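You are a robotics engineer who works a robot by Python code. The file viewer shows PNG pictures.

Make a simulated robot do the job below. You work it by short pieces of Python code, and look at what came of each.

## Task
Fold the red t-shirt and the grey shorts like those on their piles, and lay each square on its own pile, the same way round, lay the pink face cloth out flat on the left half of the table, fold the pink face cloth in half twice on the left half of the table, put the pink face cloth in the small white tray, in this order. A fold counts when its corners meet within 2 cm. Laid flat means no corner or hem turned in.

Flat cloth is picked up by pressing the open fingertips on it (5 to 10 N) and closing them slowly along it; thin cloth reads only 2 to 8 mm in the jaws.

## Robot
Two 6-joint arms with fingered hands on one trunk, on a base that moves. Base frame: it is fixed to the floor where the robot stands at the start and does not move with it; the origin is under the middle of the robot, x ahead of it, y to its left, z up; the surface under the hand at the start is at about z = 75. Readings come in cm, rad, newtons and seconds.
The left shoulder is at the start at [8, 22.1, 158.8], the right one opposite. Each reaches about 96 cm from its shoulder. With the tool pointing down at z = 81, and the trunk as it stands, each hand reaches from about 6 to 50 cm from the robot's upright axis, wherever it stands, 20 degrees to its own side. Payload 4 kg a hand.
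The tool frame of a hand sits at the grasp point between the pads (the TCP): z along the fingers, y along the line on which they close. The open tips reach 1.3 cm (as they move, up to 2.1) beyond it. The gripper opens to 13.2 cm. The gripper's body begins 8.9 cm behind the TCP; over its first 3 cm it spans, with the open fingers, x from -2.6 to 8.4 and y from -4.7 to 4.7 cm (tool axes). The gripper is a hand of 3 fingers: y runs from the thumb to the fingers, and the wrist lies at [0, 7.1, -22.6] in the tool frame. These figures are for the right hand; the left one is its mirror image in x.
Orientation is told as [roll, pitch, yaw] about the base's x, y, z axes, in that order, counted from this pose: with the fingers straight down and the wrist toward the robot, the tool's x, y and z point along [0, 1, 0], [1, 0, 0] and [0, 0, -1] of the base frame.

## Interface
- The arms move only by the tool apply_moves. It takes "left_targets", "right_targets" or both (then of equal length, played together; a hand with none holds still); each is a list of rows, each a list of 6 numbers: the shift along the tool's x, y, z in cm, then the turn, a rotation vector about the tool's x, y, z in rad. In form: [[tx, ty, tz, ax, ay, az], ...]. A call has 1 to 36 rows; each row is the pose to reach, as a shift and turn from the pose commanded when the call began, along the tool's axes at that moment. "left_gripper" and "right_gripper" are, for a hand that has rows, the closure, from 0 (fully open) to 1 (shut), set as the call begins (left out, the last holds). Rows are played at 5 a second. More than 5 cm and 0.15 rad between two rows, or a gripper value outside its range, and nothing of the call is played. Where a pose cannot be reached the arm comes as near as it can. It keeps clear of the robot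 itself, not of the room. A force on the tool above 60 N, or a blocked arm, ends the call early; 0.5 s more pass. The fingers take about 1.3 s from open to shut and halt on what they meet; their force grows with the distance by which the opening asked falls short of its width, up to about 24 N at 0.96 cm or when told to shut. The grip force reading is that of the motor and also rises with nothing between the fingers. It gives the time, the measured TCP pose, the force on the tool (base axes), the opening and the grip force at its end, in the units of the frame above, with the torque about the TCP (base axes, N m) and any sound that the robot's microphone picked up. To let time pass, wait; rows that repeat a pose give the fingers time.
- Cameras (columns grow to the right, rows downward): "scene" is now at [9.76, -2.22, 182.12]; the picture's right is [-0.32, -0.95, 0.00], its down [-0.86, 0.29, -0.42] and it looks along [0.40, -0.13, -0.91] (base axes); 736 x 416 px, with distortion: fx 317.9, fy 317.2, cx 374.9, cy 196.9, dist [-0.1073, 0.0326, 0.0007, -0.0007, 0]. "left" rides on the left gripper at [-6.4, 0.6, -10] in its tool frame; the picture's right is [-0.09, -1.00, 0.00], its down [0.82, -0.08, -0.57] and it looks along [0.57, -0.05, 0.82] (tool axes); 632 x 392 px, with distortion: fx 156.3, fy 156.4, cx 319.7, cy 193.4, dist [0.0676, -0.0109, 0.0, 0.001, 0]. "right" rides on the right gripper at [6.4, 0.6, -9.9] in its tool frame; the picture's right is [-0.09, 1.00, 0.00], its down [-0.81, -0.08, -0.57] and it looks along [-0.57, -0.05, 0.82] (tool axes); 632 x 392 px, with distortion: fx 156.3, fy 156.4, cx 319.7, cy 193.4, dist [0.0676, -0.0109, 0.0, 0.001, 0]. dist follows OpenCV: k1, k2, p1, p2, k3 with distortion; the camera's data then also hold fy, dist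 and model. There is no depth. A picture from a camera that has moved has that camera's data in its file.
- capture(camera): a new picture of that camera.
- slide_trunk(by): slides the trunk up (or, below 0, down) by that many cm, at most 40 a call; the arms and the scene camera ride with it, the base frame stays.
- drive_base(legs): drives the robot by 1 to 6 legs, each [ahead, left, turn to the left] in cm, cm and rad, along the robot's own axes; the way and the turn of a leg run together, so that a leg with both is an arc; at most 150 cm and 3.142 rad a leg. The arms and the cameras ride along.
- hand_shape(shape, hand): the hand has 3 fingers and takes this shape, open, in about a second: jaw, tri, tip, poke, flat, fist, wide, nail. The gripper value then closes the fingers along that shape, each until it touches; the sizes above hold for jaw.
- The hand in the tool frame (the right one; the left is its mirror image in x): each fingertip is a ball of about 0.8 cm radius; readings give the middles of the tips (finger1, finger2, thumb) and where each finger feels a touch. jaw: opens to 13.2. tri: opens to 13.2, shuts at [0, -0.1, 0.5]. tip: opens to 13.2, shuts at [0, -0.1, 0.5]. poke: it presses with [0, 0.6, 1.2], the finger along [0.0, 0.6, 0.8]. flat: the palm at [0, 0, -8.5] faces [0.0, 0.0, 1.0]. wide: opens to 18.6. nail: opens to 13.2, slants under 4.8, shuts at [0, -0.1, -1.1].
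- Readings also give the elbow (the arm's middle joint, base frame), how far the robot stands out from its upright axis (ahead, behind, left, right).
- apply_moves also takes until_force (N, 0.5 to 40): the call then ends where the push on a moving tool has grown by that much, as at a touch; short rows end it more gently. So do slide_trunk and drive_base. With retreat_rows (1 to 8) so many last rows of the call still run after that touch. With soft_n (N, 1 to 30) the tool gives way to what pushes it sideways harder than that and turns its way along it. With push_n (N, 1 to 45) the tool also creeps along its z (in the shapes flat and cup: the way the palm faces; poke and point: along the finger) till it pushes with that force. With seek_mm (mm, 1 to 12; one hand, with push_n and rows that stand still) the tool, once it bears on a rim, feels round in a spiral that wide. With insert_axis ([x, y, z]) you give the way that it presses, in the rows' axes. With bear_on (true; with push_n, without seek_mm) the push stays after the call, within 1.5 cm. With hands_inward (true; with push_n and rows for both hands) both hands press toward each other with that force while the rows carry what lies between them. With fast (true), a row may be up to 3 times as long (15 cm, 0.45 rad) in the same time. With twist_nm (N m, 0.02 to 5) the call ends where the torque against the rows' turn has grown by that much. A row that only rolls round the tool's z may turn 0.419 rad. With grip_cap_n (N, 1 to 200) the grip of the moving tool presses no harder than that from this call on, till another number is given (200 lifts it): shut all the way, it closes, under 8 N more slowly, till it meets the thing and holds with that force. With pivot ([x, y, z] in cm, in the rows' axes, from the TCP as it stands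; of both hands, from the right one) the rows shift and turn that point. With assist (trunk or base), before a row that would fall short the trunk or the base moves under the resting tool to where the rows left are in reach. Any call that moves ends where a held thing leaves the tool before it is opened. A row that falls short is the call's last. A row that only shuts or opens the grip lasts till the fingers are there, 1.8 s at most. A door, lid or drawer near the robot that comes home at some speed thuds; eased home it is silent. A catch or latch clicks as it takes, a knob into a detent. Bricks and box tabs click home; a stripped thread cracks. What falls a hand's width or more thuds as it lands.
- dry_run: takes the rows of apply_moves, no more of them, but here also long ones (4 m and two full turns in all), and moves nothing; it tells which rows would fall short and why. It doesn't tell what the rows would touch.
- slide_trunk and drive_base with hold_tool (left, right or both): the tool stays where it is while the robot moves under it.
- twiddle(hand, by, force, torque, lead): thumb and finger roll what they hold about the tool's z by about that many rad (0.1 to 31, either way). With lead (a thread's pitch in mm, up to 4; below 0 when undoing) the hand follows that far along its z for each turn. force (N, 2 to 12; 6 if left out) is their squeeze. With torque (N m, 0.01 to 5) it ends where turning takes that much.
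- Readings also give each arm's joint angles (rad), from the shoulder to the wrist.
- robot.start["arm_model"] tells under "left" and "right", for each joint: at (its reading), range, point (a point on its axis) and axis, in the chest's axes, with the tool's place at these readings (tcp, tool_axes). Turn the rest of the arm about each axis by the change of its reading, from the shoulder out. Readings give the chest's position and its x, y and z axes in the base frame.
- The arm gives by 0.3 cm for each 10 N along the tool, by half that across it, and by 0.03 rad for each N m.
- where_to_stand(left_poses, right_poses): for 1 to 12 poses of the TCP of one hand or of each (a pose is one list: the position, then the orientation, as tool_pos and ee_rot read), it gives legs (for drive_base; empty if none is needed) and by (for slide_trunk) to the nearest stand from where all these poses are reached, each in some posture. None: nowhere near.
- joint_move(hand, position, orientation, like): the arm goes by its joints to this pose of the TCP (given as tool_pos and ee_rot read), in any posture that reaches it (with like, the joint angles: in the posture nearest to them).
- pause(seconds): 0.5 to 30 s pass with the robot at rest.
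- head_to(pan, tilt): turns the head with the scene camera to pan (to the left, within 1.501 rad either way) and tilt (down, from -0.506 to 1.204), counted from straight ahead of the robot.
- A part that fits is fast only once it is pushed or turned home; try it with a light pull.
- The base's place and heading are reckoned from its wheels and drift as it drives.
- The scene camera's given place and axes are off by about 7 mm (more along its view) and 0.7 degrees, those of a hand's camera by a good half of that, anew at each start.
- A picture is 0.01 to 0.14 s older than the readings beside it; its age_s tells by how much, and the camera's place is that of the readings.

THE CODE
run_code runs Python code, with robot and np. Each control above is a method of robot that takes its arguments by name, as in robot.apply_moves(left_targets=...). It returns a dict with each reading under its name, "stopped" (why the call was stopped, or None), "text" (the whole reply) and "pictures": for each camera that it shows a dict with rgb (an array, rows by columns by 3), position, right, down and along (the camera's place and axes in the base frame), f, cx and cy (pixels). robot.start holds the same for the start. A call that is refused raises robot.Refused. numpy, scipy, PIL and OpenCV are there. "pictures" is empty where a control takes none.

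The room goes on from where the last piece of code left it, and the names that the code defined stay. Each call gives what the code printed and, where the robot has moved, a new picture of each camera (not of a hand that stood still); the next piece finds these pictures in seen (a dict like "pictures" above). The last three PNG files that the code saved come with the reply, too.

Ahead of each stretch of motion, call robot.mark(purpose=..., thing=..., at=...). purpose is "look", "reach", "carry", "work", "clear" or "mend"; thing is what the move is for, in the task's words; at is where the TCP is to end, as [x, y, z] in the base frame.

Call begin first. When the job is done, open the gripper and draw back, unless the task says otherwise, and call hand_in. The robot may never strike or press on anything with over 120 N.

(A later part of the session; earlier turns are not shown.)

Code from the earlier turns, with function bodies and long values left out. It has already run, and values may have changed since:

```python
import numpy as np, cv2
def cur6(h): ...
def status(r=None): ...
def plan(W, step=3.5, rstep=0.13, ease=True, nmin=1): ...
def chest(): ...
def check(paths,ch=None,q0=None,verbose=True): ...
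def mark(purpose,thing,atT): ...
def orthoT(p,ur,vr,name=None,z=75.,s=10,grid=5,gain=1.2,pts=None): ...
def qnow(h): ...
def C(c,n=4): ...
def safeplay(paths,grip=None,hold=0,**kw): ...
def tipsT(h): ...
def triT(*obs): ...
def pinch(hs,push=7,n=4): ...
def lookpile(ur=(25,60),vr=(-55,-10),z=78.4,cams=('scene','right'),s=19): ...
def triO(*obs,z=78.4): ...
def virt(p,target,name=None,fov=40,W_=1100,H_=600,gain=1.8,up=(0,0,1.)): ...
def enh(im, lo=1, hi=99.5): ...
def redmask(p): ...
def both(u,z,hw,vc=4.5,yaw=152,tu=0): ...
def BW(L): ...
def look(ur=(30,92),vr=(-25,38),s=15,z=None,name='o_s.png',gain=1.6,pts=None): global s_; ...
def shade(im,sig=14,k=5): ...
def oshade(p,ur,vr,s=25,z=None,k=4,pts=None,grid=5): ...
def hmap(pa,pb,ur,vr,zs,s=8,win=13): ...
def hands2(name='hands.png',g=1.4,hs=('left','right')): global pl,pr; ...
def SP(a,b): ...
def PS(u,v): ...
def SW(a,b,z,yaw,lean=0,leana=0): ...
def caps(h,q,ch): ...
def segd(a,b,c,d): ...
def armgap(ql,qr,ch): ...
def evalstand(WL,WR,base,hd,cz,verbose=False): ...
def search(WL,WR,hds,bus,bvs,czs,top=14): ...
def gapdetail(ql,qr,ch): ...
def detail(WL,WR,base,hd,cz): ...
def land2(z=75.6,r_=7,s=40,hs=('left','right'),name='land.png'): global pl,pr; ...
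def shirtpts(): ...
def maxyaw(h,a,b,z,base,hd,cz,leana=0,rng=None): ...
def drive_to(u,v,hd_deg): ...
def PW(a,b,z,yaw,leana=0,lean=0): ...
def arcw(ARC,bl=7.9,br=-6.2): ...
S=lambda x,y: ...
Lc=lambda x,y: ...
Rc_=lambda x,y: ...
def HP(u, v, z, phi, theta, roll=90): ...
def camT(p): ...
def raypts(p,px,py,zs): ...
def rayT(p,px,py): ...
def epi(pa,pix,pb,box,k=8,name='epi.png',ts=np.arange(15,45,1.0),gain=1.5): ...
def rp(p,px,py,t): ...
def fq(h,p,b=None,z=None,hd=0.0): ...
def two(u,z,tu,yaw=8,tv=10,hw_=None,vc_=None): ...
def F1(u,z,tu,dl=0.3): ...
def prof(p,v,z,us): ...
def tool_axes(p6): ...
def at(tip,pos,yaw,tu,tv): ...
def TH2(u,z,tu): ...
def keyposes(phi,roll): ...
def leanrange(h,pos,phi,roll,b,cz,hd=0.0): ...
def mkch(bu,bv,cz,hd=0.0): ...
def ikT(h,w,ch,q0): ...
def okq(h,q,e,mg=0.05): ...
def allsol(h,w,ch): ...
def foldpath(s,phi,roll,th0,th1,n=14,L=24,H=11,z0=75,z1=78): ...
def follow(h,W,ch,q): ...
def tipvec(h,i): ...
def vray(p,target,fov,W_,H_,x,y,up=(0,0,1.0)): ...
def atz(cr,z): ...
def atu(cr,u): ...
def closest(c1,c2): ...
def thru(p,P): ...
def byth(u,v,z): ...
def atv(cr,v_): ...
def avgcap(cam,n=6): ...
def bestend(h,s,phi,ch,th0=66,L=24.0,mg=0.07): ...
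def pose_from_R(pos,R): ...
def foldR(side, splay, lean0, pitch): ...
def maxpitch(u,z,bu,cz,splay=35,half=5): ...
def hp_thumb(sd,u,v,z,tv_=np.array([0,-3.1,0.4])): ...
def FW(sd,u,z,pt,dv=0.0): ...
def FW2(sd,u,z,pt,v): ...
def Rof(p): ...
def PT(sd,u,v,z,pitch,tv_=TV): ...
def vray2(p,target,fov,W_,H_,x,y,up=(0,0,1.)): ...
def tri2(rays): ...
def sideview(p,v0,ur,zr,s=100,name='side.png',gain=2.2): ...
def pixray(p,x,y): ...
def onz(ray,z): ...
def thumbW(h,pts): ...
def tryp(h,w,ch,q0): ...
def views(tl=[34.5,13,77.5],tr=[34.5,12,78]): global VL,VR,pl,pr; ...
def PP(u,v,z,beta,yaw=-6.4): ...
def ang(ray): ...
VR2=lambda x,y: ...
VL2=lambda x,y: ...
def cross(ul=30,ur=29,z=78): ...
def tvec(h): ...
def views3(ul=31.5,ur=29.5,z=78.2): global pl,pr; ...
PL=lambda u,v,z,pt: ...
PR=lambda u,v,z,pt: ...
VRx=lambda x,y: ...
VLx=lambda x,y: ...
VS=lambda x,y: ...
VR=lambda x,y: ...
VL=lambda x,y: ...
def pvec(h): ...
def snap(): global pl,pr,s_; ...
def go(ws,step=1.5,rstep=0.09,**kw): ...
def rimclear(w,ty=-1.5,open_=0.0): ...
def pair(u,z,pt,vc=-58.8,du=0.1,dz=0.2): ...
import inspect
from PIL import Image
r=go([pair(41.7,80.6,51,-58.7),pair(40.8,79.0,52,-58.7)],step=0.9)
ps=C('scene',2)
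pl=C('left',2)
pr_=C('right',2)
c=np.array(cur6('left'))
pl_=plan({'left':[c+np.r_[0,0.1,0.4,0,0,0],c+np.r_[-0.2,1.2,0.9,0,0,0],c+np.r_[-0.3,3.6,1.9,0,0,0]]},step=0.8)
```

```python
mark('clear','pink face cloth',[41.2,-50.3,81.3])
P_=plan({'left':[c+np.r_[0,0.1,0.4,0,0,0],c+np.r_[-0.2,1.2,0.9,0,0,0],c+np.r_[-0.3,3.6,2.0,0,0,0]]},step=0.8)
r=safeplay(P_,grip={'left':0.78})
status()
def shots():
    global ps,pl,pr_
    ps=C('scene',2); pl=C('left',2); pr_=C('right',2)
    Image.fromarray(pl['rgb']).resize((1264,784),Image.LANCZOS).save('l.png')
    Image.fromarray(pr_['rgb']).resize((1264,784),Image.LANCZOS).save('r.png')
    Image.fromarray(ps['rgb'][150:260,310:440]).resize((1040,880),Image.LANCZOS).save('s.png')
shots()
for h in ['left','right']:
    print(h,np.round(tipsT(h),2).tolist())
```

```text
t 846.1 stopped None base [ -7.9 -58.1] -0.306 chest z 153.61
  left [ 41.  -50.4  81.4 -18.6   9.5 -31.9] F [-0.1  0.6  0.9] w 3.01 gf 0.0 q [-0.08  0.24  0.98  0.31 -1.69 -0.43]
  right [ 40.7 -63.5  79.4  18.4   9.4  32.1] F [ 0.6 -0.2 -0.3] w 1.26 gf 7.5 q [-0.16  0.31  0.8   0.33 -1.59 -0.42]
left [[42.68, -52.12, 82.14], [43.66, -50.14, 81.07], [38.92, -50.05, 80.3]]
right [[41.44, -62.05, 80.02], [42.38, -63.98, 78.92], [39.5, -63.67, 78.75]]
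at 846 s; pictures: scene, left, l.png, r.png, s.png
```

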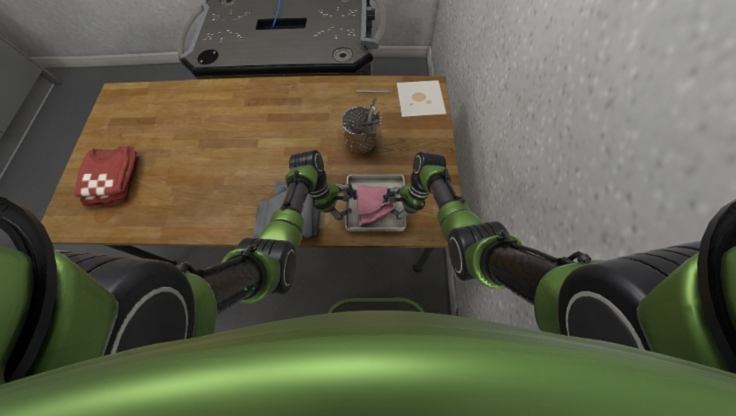

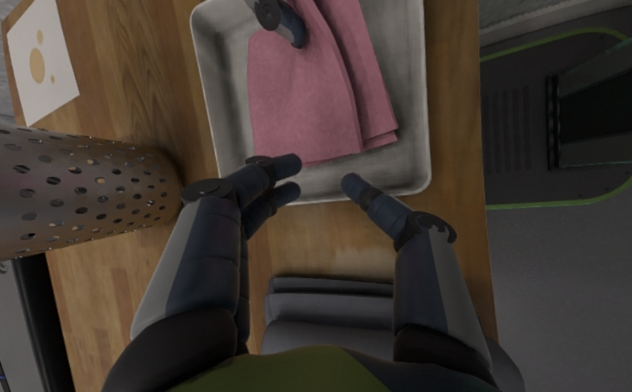

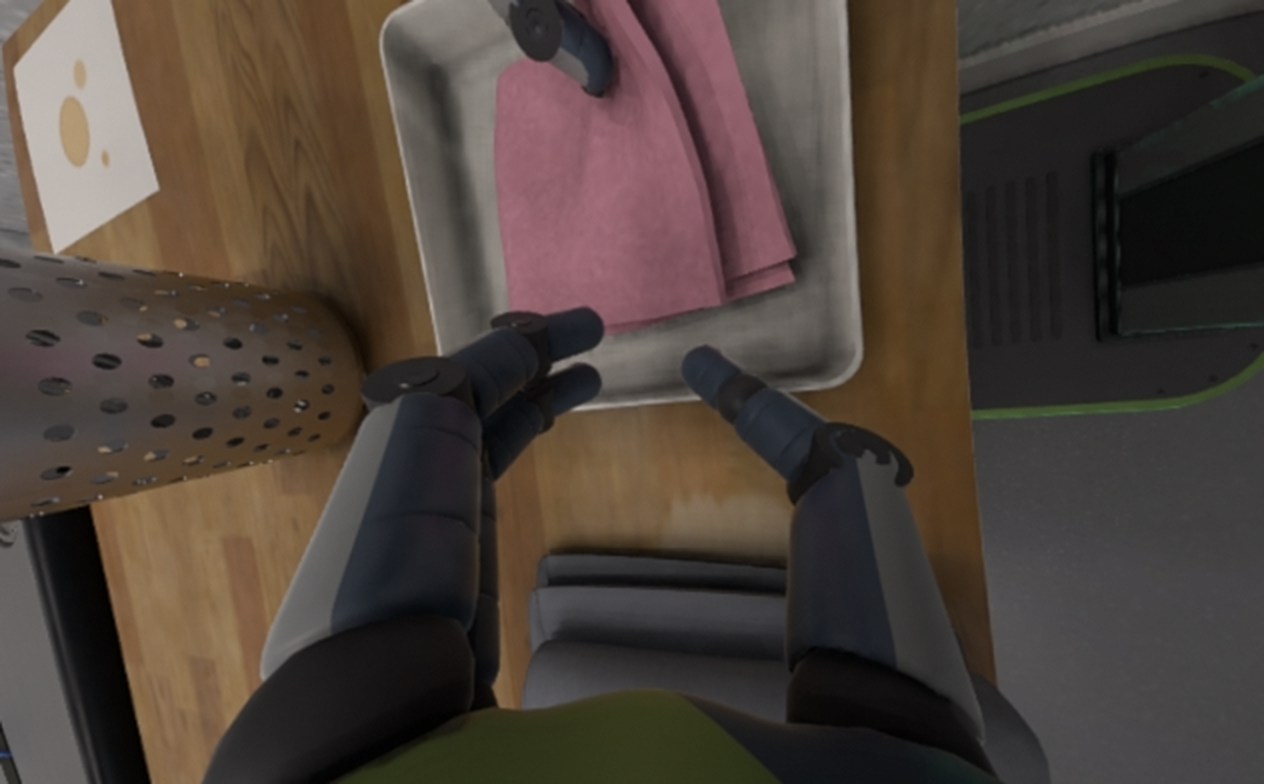

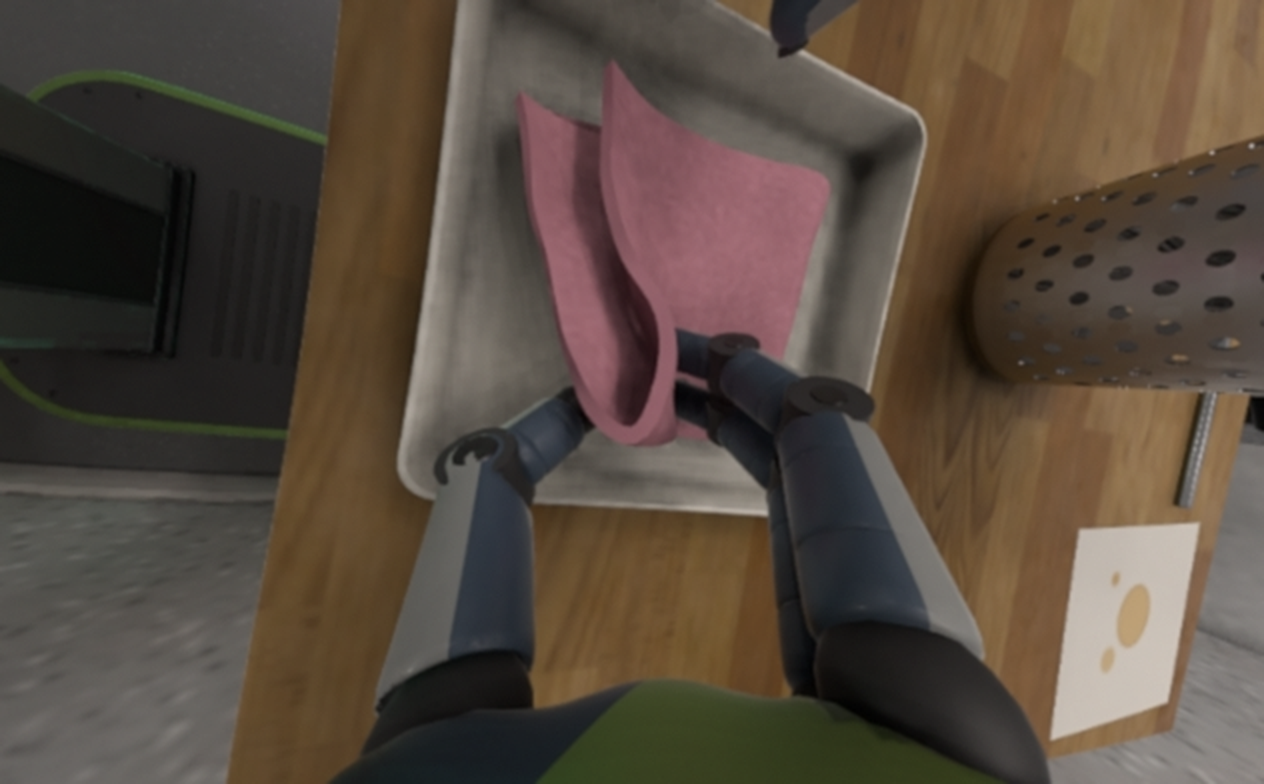

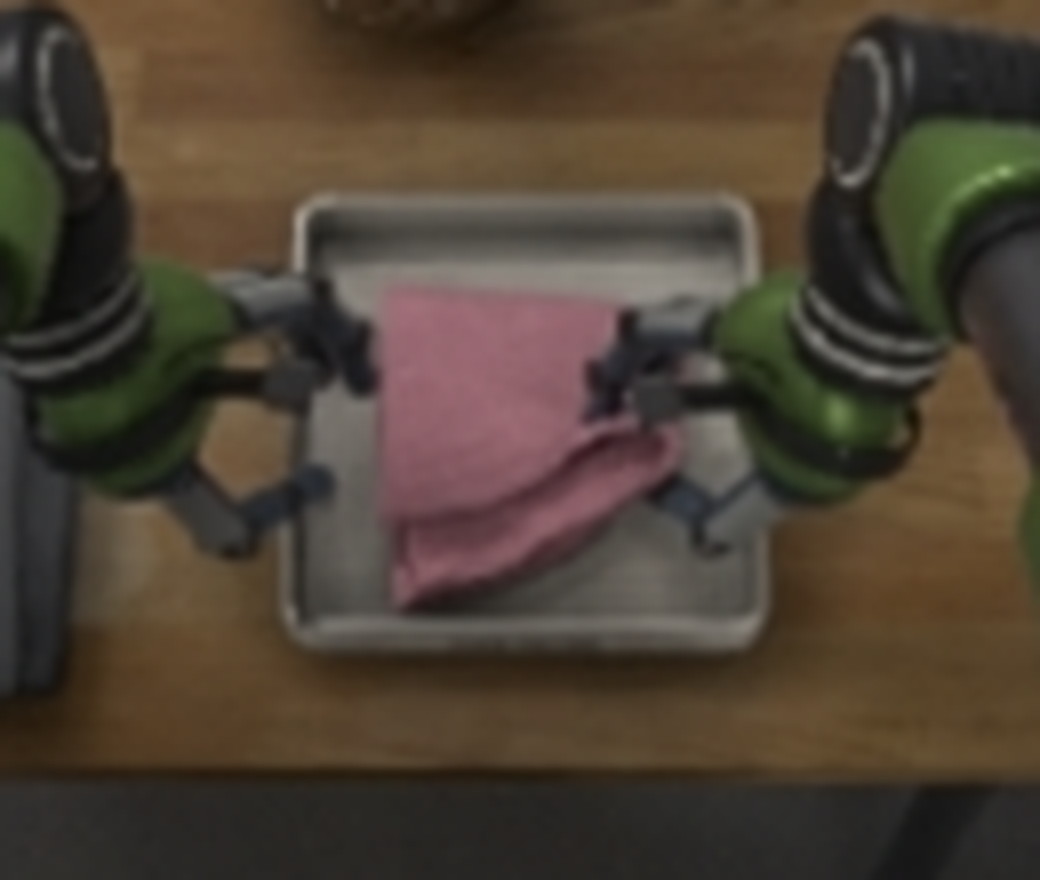

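```python
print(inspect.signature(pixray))
def T2(a,b): return tri2([pixray(pl,a[0]/2,a[1]/2),pixray(pr_,b[0]/2,b[1]/2)])
print('L4',T2((724,300),(612,63)))
print('L2/3',T2((795,256),(520,92)))
print('L1',onz(pixray(pl,795/2,280/2),75.8))
orthoT(pl,(28,56),(-72,-46),'ol.png',z=76.3,s=30,grid=2,gain=1.3)
virt(pl,[38,-53,77],'v1.png',fov=50,W_=1100,H_=700,gain=1.4)
virt(pr_,[38,-57,78],'v2.png',fov=70,W_=1100,H_=700,gain=1.4)
```

```text
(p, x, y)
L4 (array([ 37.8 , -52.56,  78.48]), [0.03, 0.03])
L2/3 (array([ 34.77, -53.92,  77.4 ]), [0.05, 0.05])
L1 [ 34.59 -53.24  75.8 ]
at 846 s; pictures: ol.png, v1.png, v2.png
```

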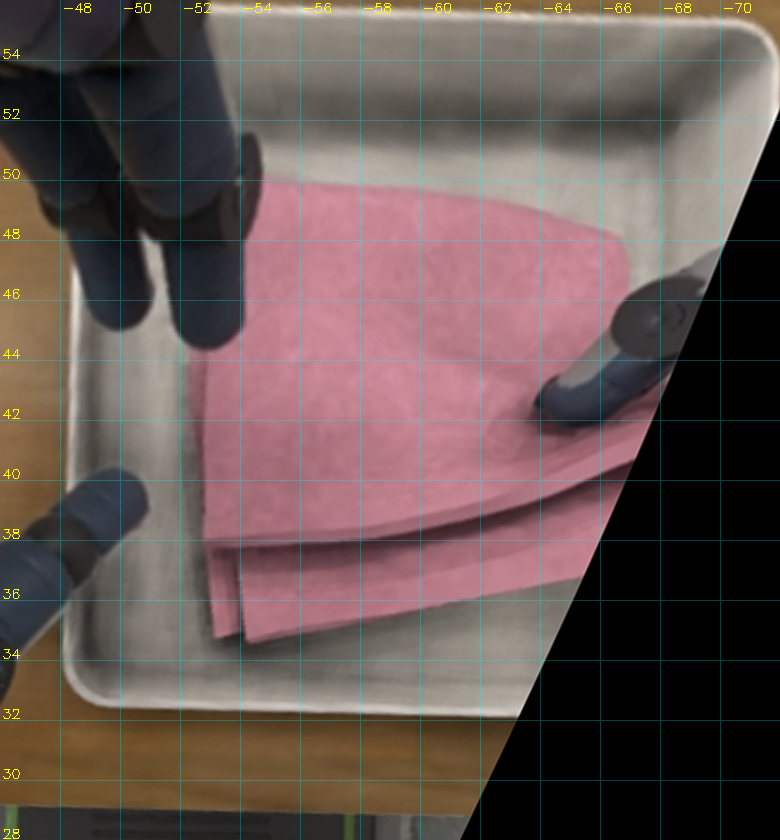

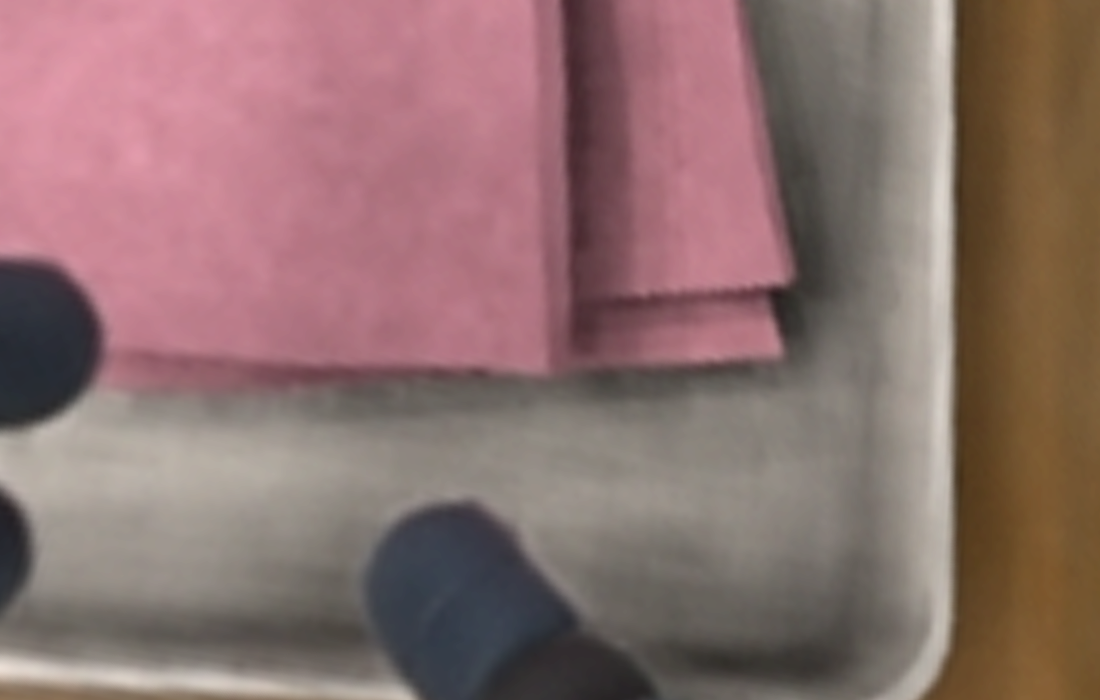

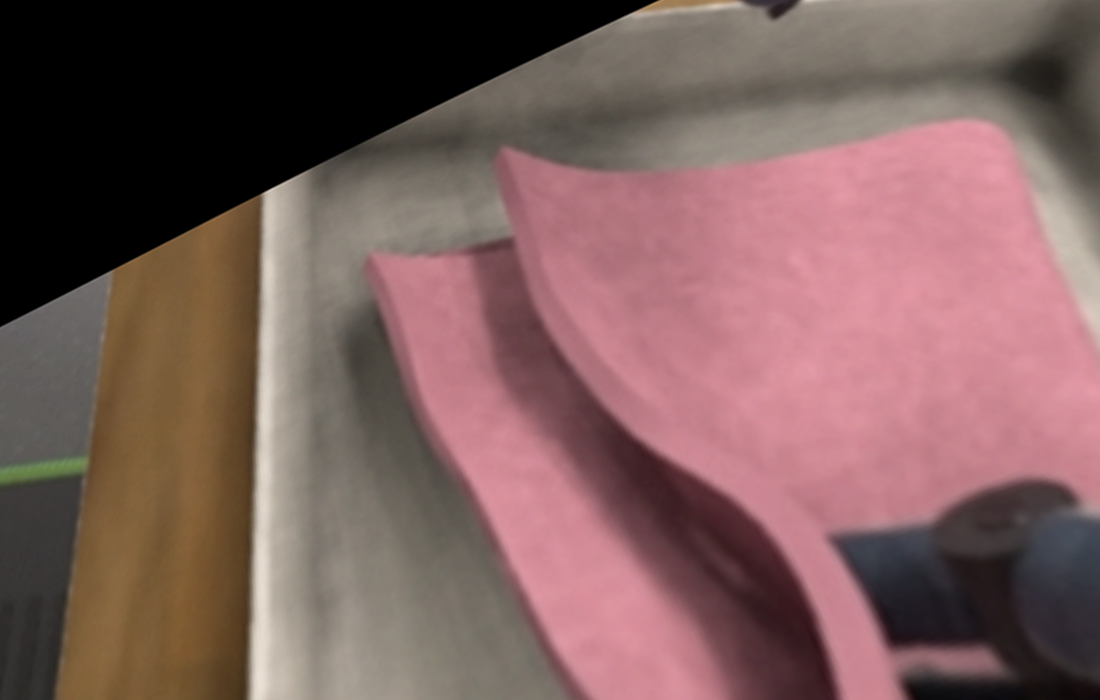

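```python
import os,glob,time
fs=sorted(glob.glob('*.png'),key=os.path.getmtime)
print(os.getcwd(),len(fs)); print([(f,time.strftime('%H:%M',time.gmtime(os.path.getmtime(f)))) for f in fs[-30:]])
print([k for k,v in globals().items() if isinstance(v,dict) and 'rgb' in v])
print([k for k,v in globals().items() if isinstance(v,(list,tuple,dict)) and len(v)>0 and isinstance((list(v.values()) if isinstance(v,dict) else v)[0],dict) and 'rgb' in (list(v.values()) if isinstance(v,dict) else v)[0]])
pr_=C('right',6); pl=C('left',6)
virt(pr_,[39.5,-64,81],'v2.png',fov=50,W_=1100,H_=800,gain=2.0,up=(0,1,0))
virt(pl,[43,-52.5,76.5],'v1.png',fov=80,W_=1100,H_=700,gain=2.0)
```

```text
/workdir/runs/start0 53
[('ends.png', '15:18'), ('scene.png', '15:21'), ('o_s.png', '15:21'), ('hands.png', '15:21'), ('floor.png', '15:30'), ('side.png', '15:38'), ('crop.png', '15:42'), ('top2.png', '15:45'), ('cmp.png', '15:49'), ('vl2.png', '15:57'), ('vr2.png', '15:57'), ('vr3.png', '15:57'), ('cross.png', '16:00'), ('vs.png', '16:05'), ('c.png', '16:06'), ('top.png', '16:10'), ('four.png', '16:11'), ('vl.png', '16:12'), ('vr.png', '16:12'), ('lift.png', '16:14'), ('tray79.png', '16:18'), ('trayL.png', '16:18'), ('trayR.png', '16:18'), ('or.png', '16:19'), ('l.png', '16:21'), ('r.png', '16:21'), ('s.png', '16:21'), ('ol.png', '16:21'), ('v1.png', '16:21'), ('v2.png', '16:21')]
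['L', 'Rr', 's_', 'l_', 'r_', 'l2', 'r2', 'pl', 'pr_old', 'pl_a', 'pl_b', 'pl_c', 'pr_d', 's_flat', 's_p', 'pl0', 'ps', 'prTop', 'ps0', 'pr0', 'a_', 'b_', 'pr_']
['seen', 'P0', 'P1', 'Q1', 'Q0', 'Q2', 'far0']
at 846 s; pictures: v2.png, v1.png
```

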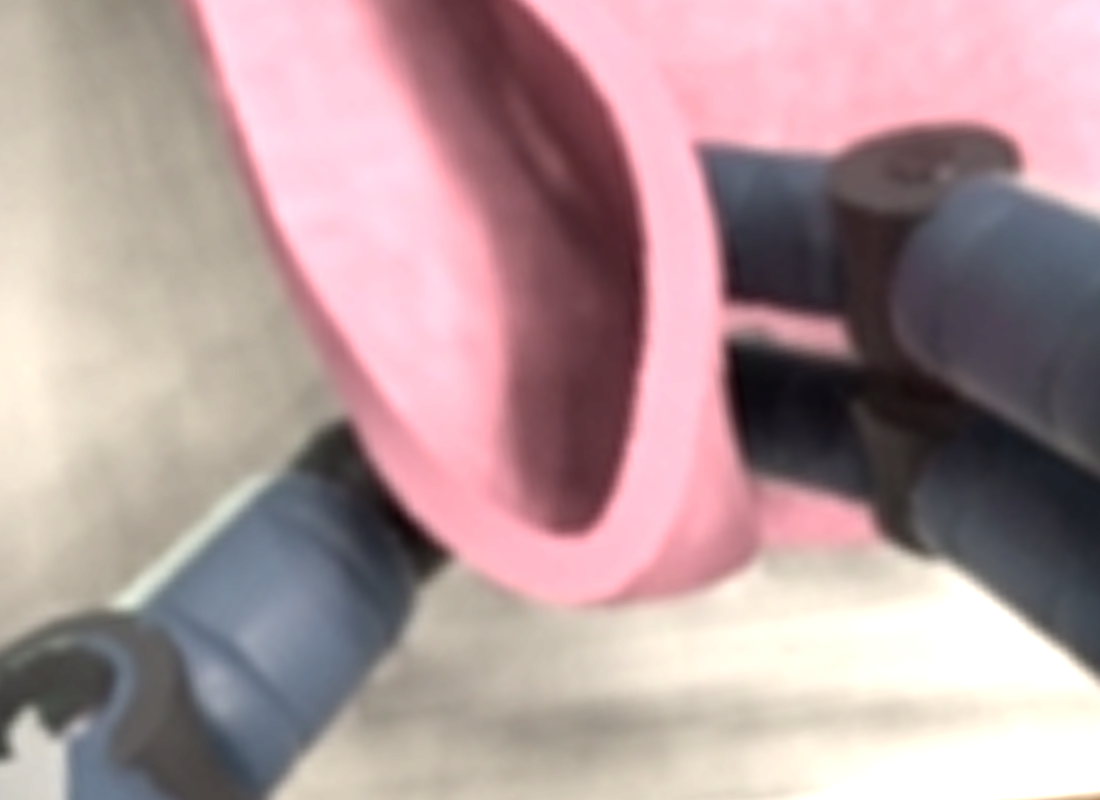

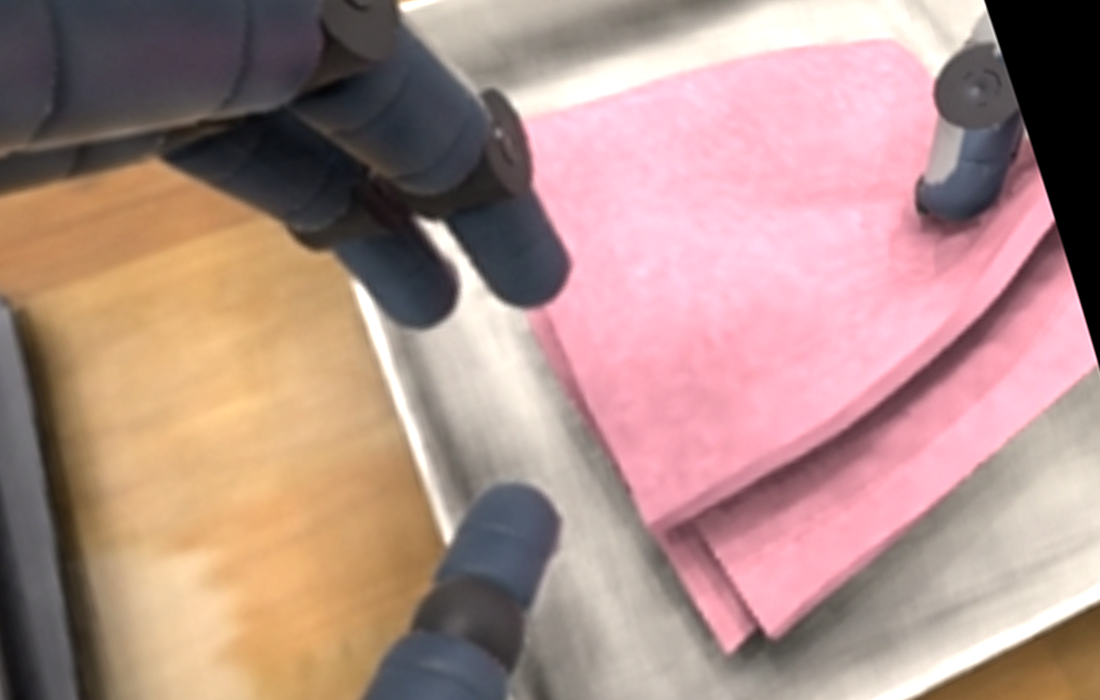

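View /workdir/runs/start0/top.png

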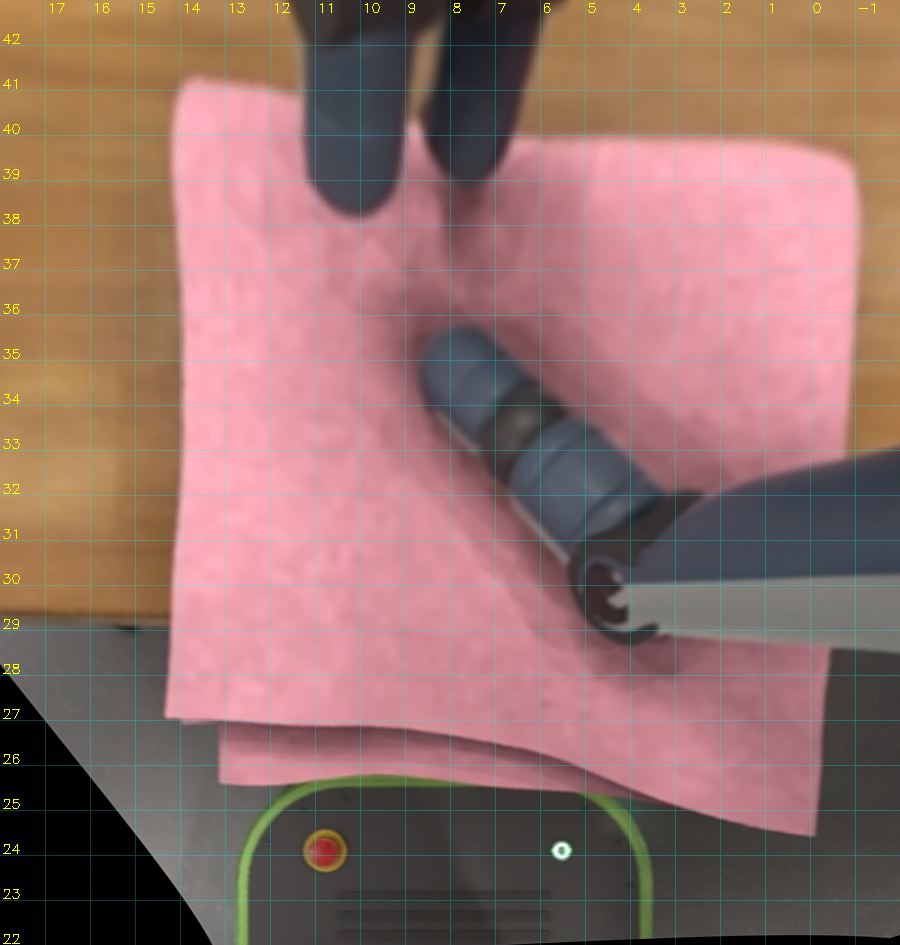

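View /workdir/runs/start0/four.png

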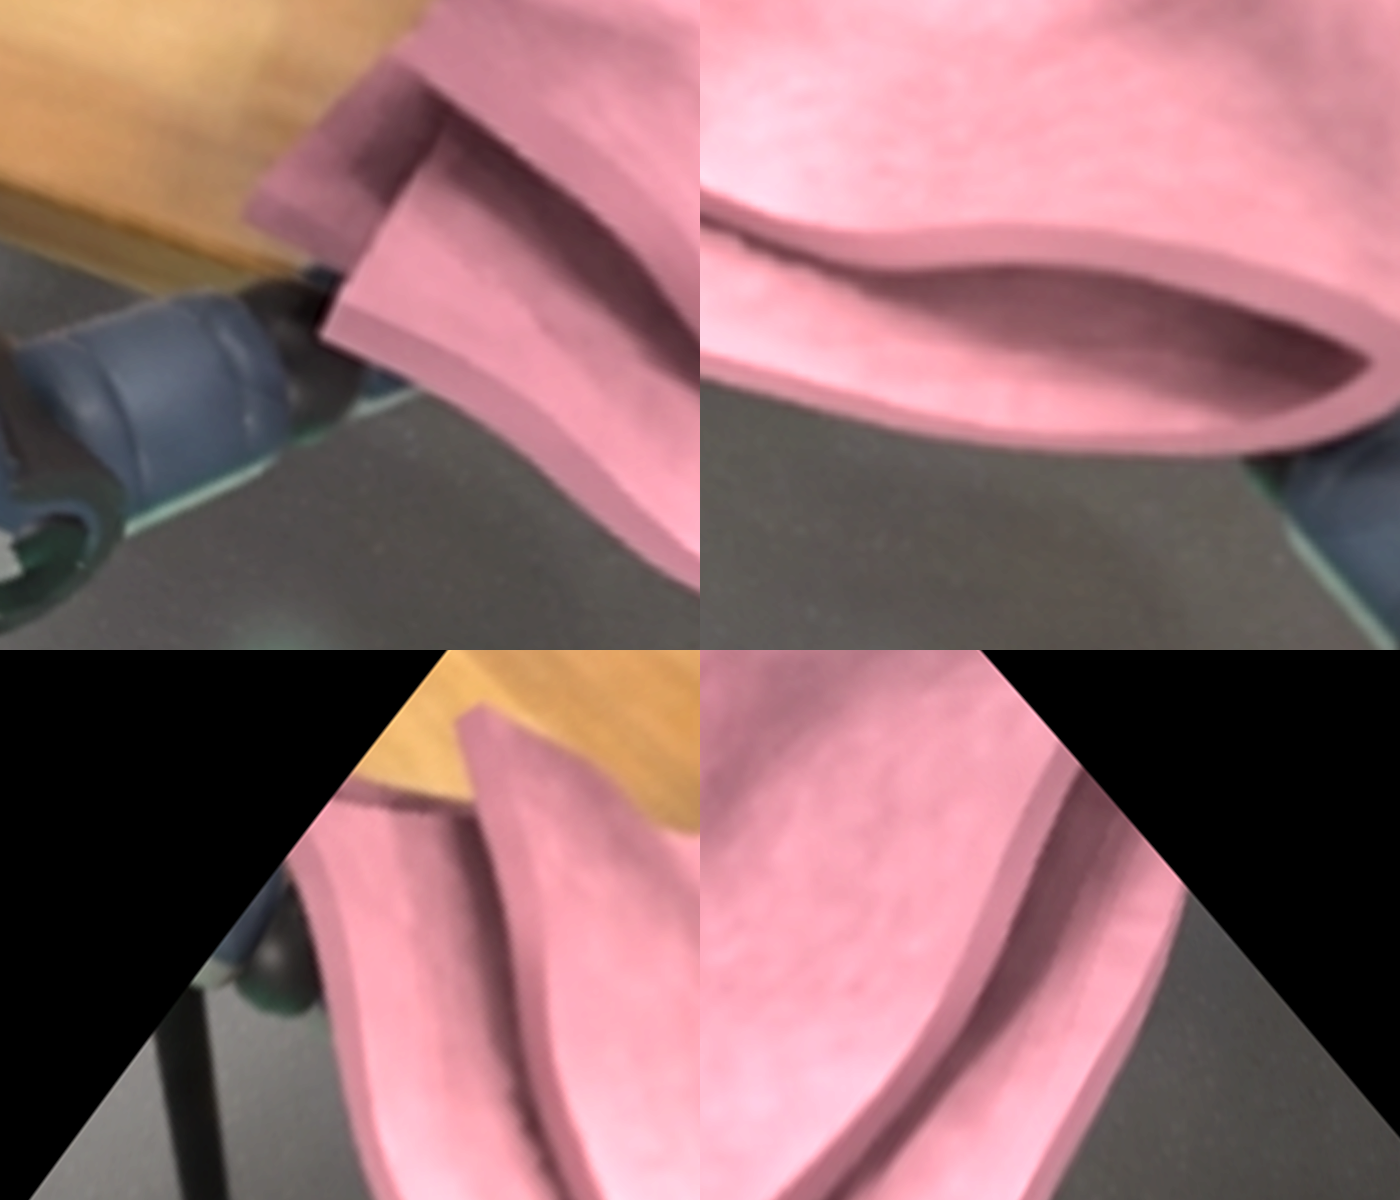

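View /workdir/runs/start0/vl.png

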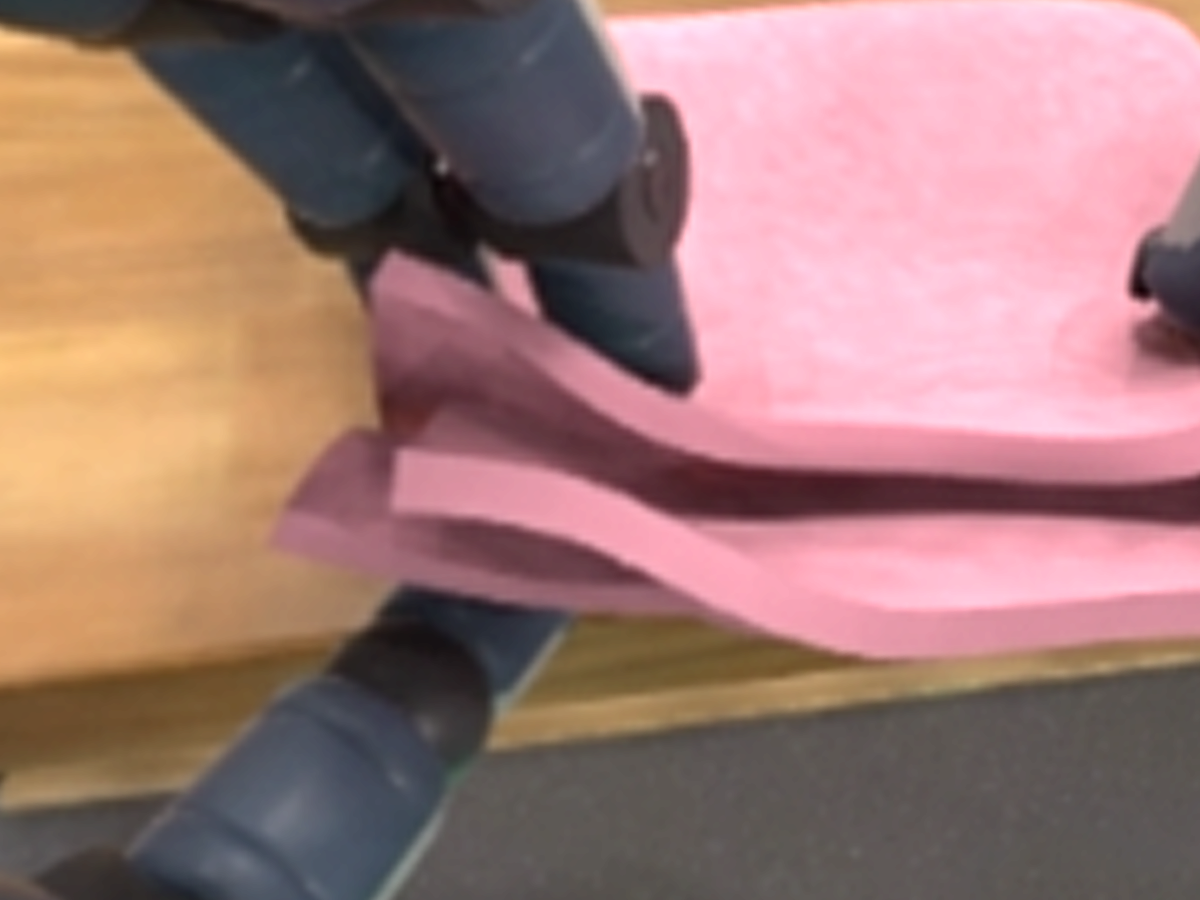

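View /workdir/runs/start0/vr.png

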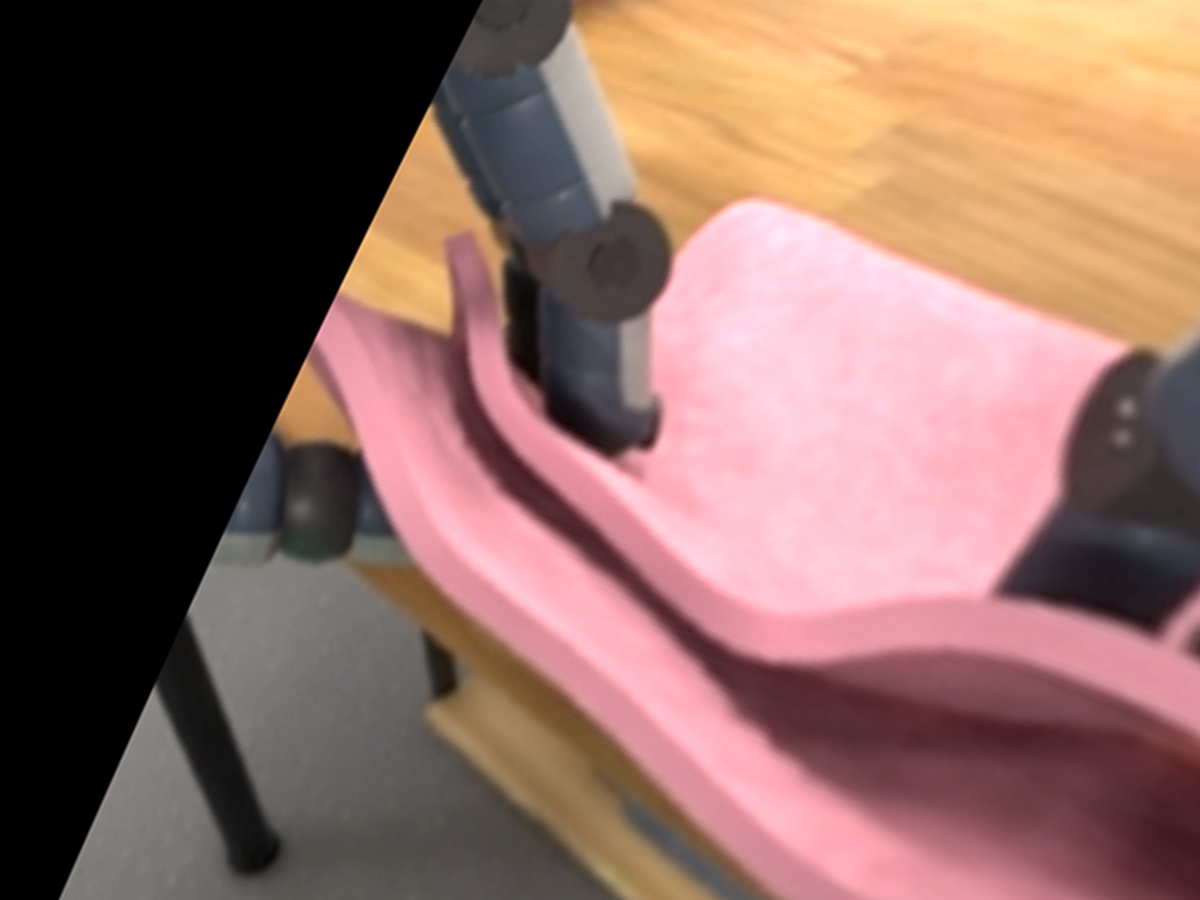

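View /workdir/runs/start0/lift.png

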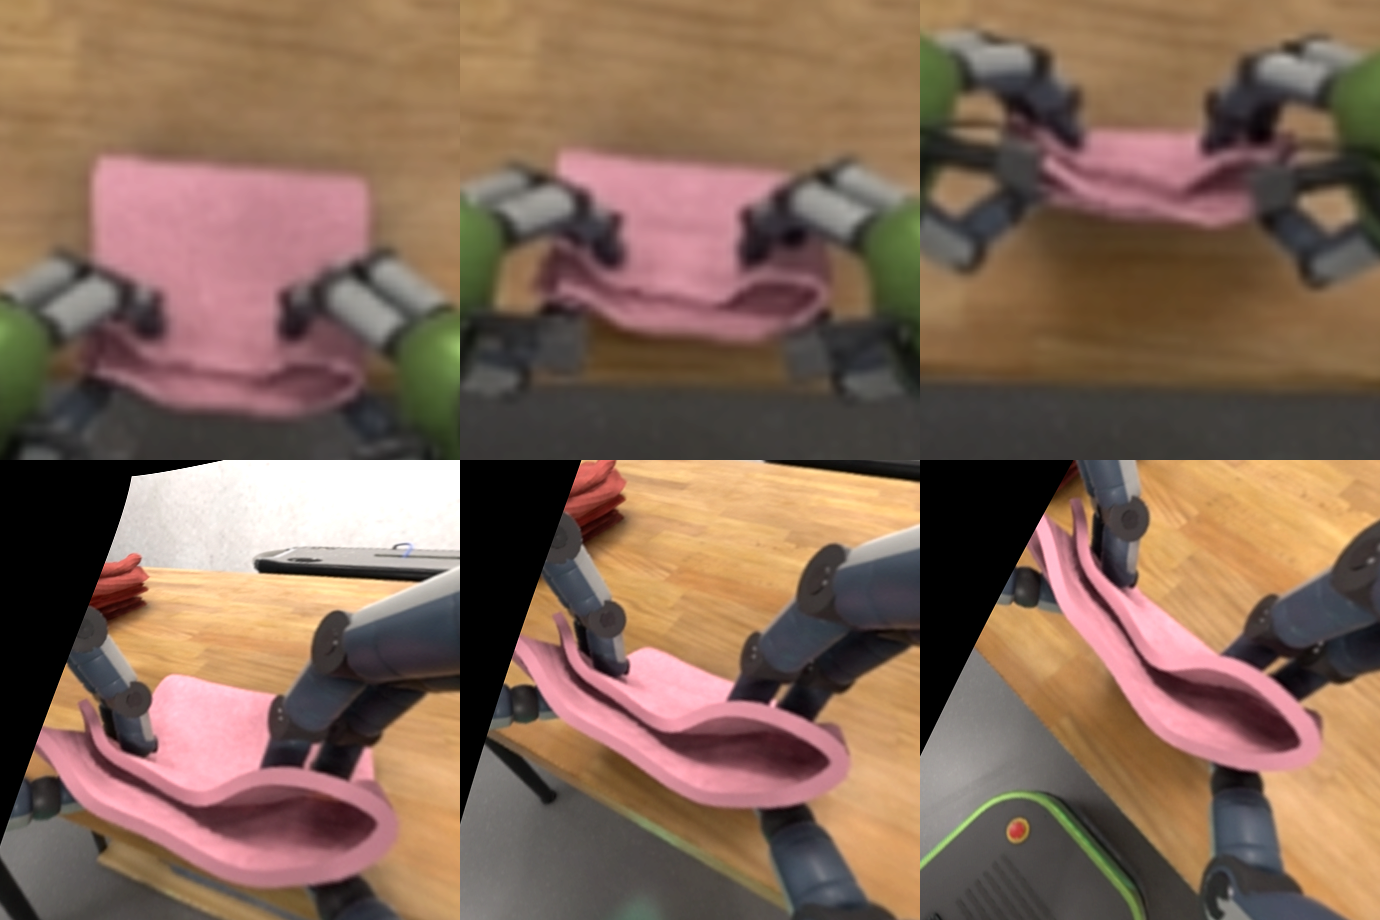

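View /workdir/runs/start0/c.png

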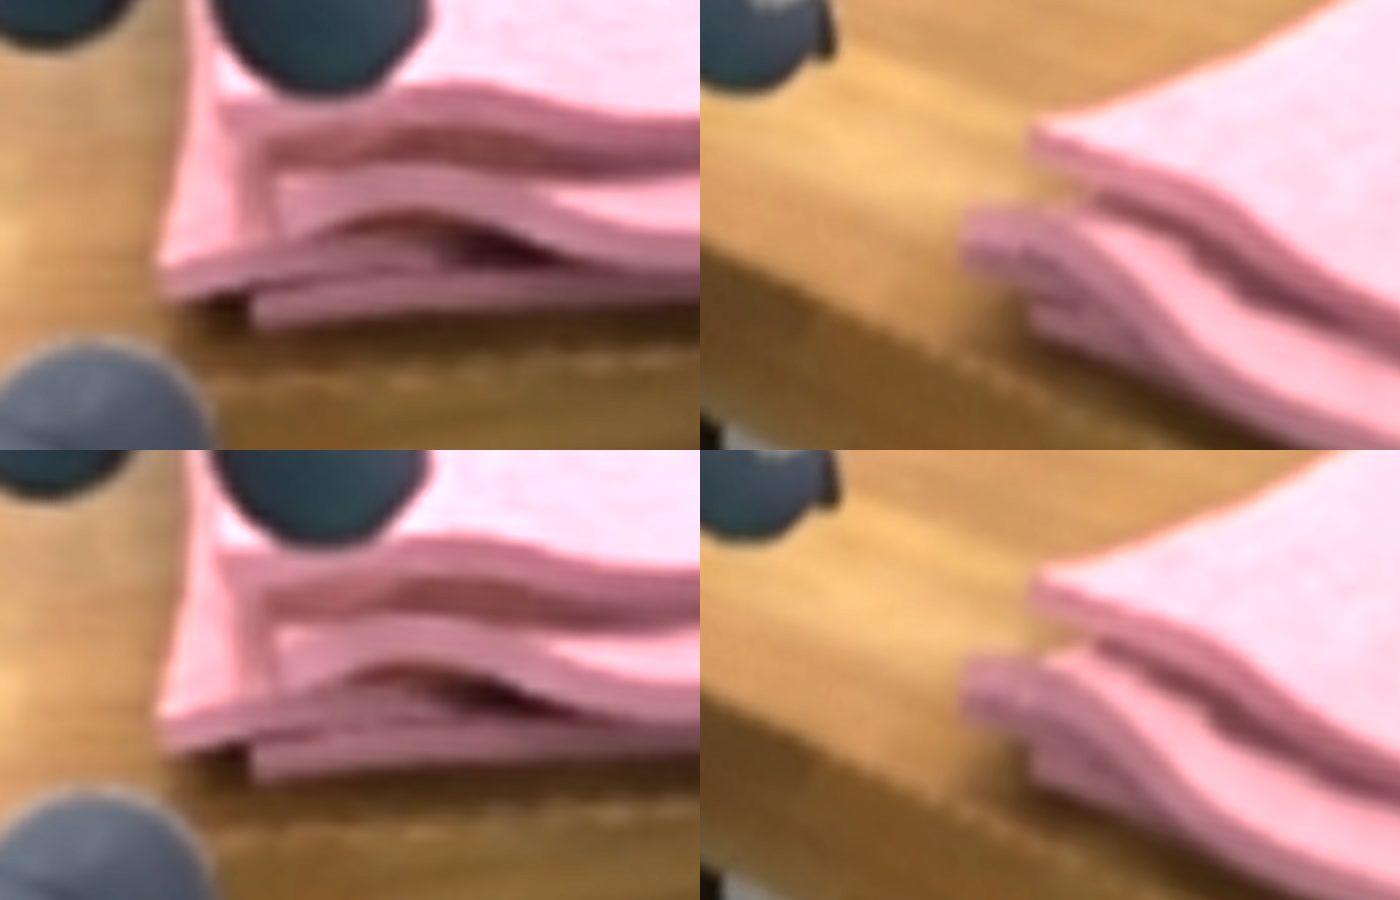

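```python
plA=pl; prA=pr_; psA=ps
th,tv_l=tvec('left'); print(th,tv_l, r['left_fingertips'])
ftl=np.array(r['left_fingertips'])
def tipsAt(w,ft): 
    R=Rof(w); return np.array(w[:3])+ft@R.T
qr=qnow('right') if 'qnow' in globals() else None
for pt in [52,56,60,65]:
  for (u,v,z) in [(34.8,-53.8,80.3),(36.3,-54.2,78.5),(38.8,-54.4,78.3),(38.8,-55.5,78.3)]:
    w=PT(1,u,v,z,pt,tv_l)
    P_=plan({'left':[w]},step=1.5)
    ck=check(P_,verbose=False)
    ql=ck['left'][0][-1]
    g=gapdetail(ql,qr,chest())[0]
    print(pt,(u,v,z),np.round(w,1).tolist(),'rim',rimclear(w,ty=-2.35,open_=0.6),'gap',g,np.round(tipsAt(w,ftl)[:2],1).tolist(),round(ck['left'][1],2))
```

```text
[ 38.92 -50.05  80.3 ] [-0.01 -2.28  0.4 ] [[-1.19, 2.24, 0.54], [1.26, 2.35, 0.55], [-0.01, -2.28, 0.4]]
52 (34.8, -53.8, 80.3) [36.8, -54.1, 81.3, -18.3, 9.5, -32.0] rim 0.96 gap (4.7, 'cam', 'cam') [[38.6, -55.9, 82.1], [39.5, -53.9, 81.1]] 0.02
52 (36.3, -54.2, 78.5) [38.3, -54.5, 79.5, -18.3, 9.5, -32.0] rim 0.23 gap (3.6, 'cam', 'cam') [[40.1, -56.3, 80.3], [41.0, -54.3, 79.3]] 0.01
52 (38.8, -54.4, 78.3) [40.8, -54.7, 79.3, -18.3, 9.5, -32.0] rim 0.9 gap (3.1, 'cam', 'cam') [[42.6, -56.5, 80.1], [43.5, -54.5, 79.1]] 0.01
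52 (38.8, -55.5, 78.3) [40.8, -55.8, 79.3, -18.3, 9.5, -32.0] rim 1.22 gap (2.0, 'cam', 'cam') [[42.6, -57.6, 80.1], [43.5, -55.6, 79.1]] 0.01
56 (34.8, -53.8, 80.3) [36.9, -54.1, 81.2, -17.2, 5.9, -31.9] rim 0.99 gap (4.4, 'cam', 'cam') [[38.7, -55.9, 81.9], [39.6, -53.9, 80.7]] 0.02
56 (36.3, -54.2, 78.5) [38.4, -54.5, 79.4, -17.2, 5.9, -31.9] rim 0.41 gap (3.4, 'cam', 'cam') [[40.2, -56.3, 80.1], [41.1, -54.3, 78.9]] 0.01
56 (38.8, -54.4, 78.3) [40.9, -54.7, 79.2, -17.2, 5.9, -31.9] rim 1.07 gap (3.1, 'cam', 'cam') [[42.7, -56.5, 79.9], [43.6, -54.5, 78.7]] 0.01
56 (38.8, -55.5, 78.3) [40.9, -55.8, 79.2, -17.2, 5.9, -31.9] rim 1.49 gap (2.0, 'cam', 'cam') [[42.7, -57.6, 79.9], [43.6, -55.6, 78.7]] 0.01
60 (34.8, -53.8, 80.3) [37.0, -54.1, 81.1, -16.0, 2.3, -31.9] rim 0.99 gap (4.2, 'cam', 'cam') [[38.8, -55.9, 81.6], [39.6, -53.9, 80.4]] 0.02
60 (36.3, -54.2, 78.5) [38.5, -54.5, 79.3, -16.0, 2.3, -31.9] rim 0.6 gap (3.3, 'cam', 'cam') [[40.3, -56.3, 79.8], [41.1, -54.3, 78.6]] 0.01
60 (38.8, -54.4, 78.3) [41.0, -54.7, 79.1, -16.0, 2.3, -31.9] rim 1.23 gap (3.3, 'cam', 'cam') [[42.8, -56.5, 79.6], [43.6, -54.5, 78.4]] 0.02
60 (38.8, -55.5, 78.3) [41.0, -55.8, 79.1, -16.0, 2.3, -31.9] rim 1.76 gap (2.2, 'cam', 'cam') [[42.8, -57.6, 79.6], [43.6, -55.6, 78.4]] 0.01
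65 (34.8, -53.8, 80.3) [37.0, -54.1, 80.9, -14.6, -2.1, -31.9] rim 0.99 gap (4.0, 'cam', 'cam') [[38.9, -55.9, 81.2], [39.6, -53.9, 80.0]] 0.01
65 (36.3, -54.2, 78.5) [38.5, -54.5, 79.1, -14.6, -2.1, -31.9] rim 0.83 gap (3.3, 'cam', 'cam') [[40.4, -56.3, 79.4], [41.1, -54.3, 78.2]] 0.01
65 (38.8, -54.4, 78.3) [41.0, -54.7, 78.9, -14.6, -2.1, -31.9] rim 1.43 gap (3.6, 'cam', 'cam') [[42.9, -56.5, 79.2], [43.6, -54.5, 78.0]] 1.46
65 (38.8, -55.5, 78.3) [41.0, -55.8, 78.9, -14.6, -2.1, -31.9] rim 2.11 gap (2.6, 'cam', 'cam') [[42.9, -57.6, 79.2], [43.6, -55.6, 78.0]] 5.72
at 846 s; pictures: none, as the robot has not moved
```

```python
mark('mend','pink face cloth',[36.9,-54.1,81.3])
w1=PT(1,36.6,-51.2,80.7,53,tv_l); w2=PT(1,34.8,-53.8,80.3,54,tv_l)
P_=plan({'left':[w1,w2]},step=1.5)
print([rimclear(x,ty=-2.35,open_=0.6) for x in P_['left']])
r=safeplay(P_)
status()
ps=C('scene',4); pl=C('left',6); pr_=C('right',6)
plB=pl
orthoT(plA,(31,45),(-63,-49),'oa.png',z=77.5,s=55,grid=1,gain=1.5)
orthoT(plB,(31,45),(-63,-49),'ob.png',z=77.5,s=55,grid=1,gain=1.5)
a=Image.open('oa.png');b=Image.open('ob.png');im=Image.new('RGB',(a.width*2,a.height));im.paste(a,(0,0));im.paste(b,(a.width,0));im.save('ab.png')
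os.remove('oa.png');os.remove('ob.png')
virt(pr_,[37,-55,78],'v2.png',fov=50,W_=1100,H_=700,gain=1.5)
print(camT(plA),camT(plB),camT(pr_))
```

```text
[np.float64(0.75), np.float64(1.21), np.float64(1.77), np.float64(1.51), np.float64(1.14), np.float64(0.99)]
t 847.7 stopped None base [ -7.9 -58.1] -0.306 chest z 153.61
  left [ 36.8 -54.2  81.3 -17.5   8.1 -31.9] F [ 0.2 -0.3 -1.1] w 3.01 gf 0.0 q [-0.18  0.14  1.09  0.37 -1.72 -0.32]
  right [ 40.7 -63.5  79.4  18.4   9.4  32.2] F [ 0.5 -0.5 -0.4] w 1.26 gf 7.9 q [-0.16  0.31  0.8   0.33 -1.58 -0.42]
[ 37.89 -50.18  92.66] [ 34.05 -53.87  92.72] [ 36.93 -63.49  91.1 ]
at 848 s; pictures: scene, left, ab.png, v2.png
```

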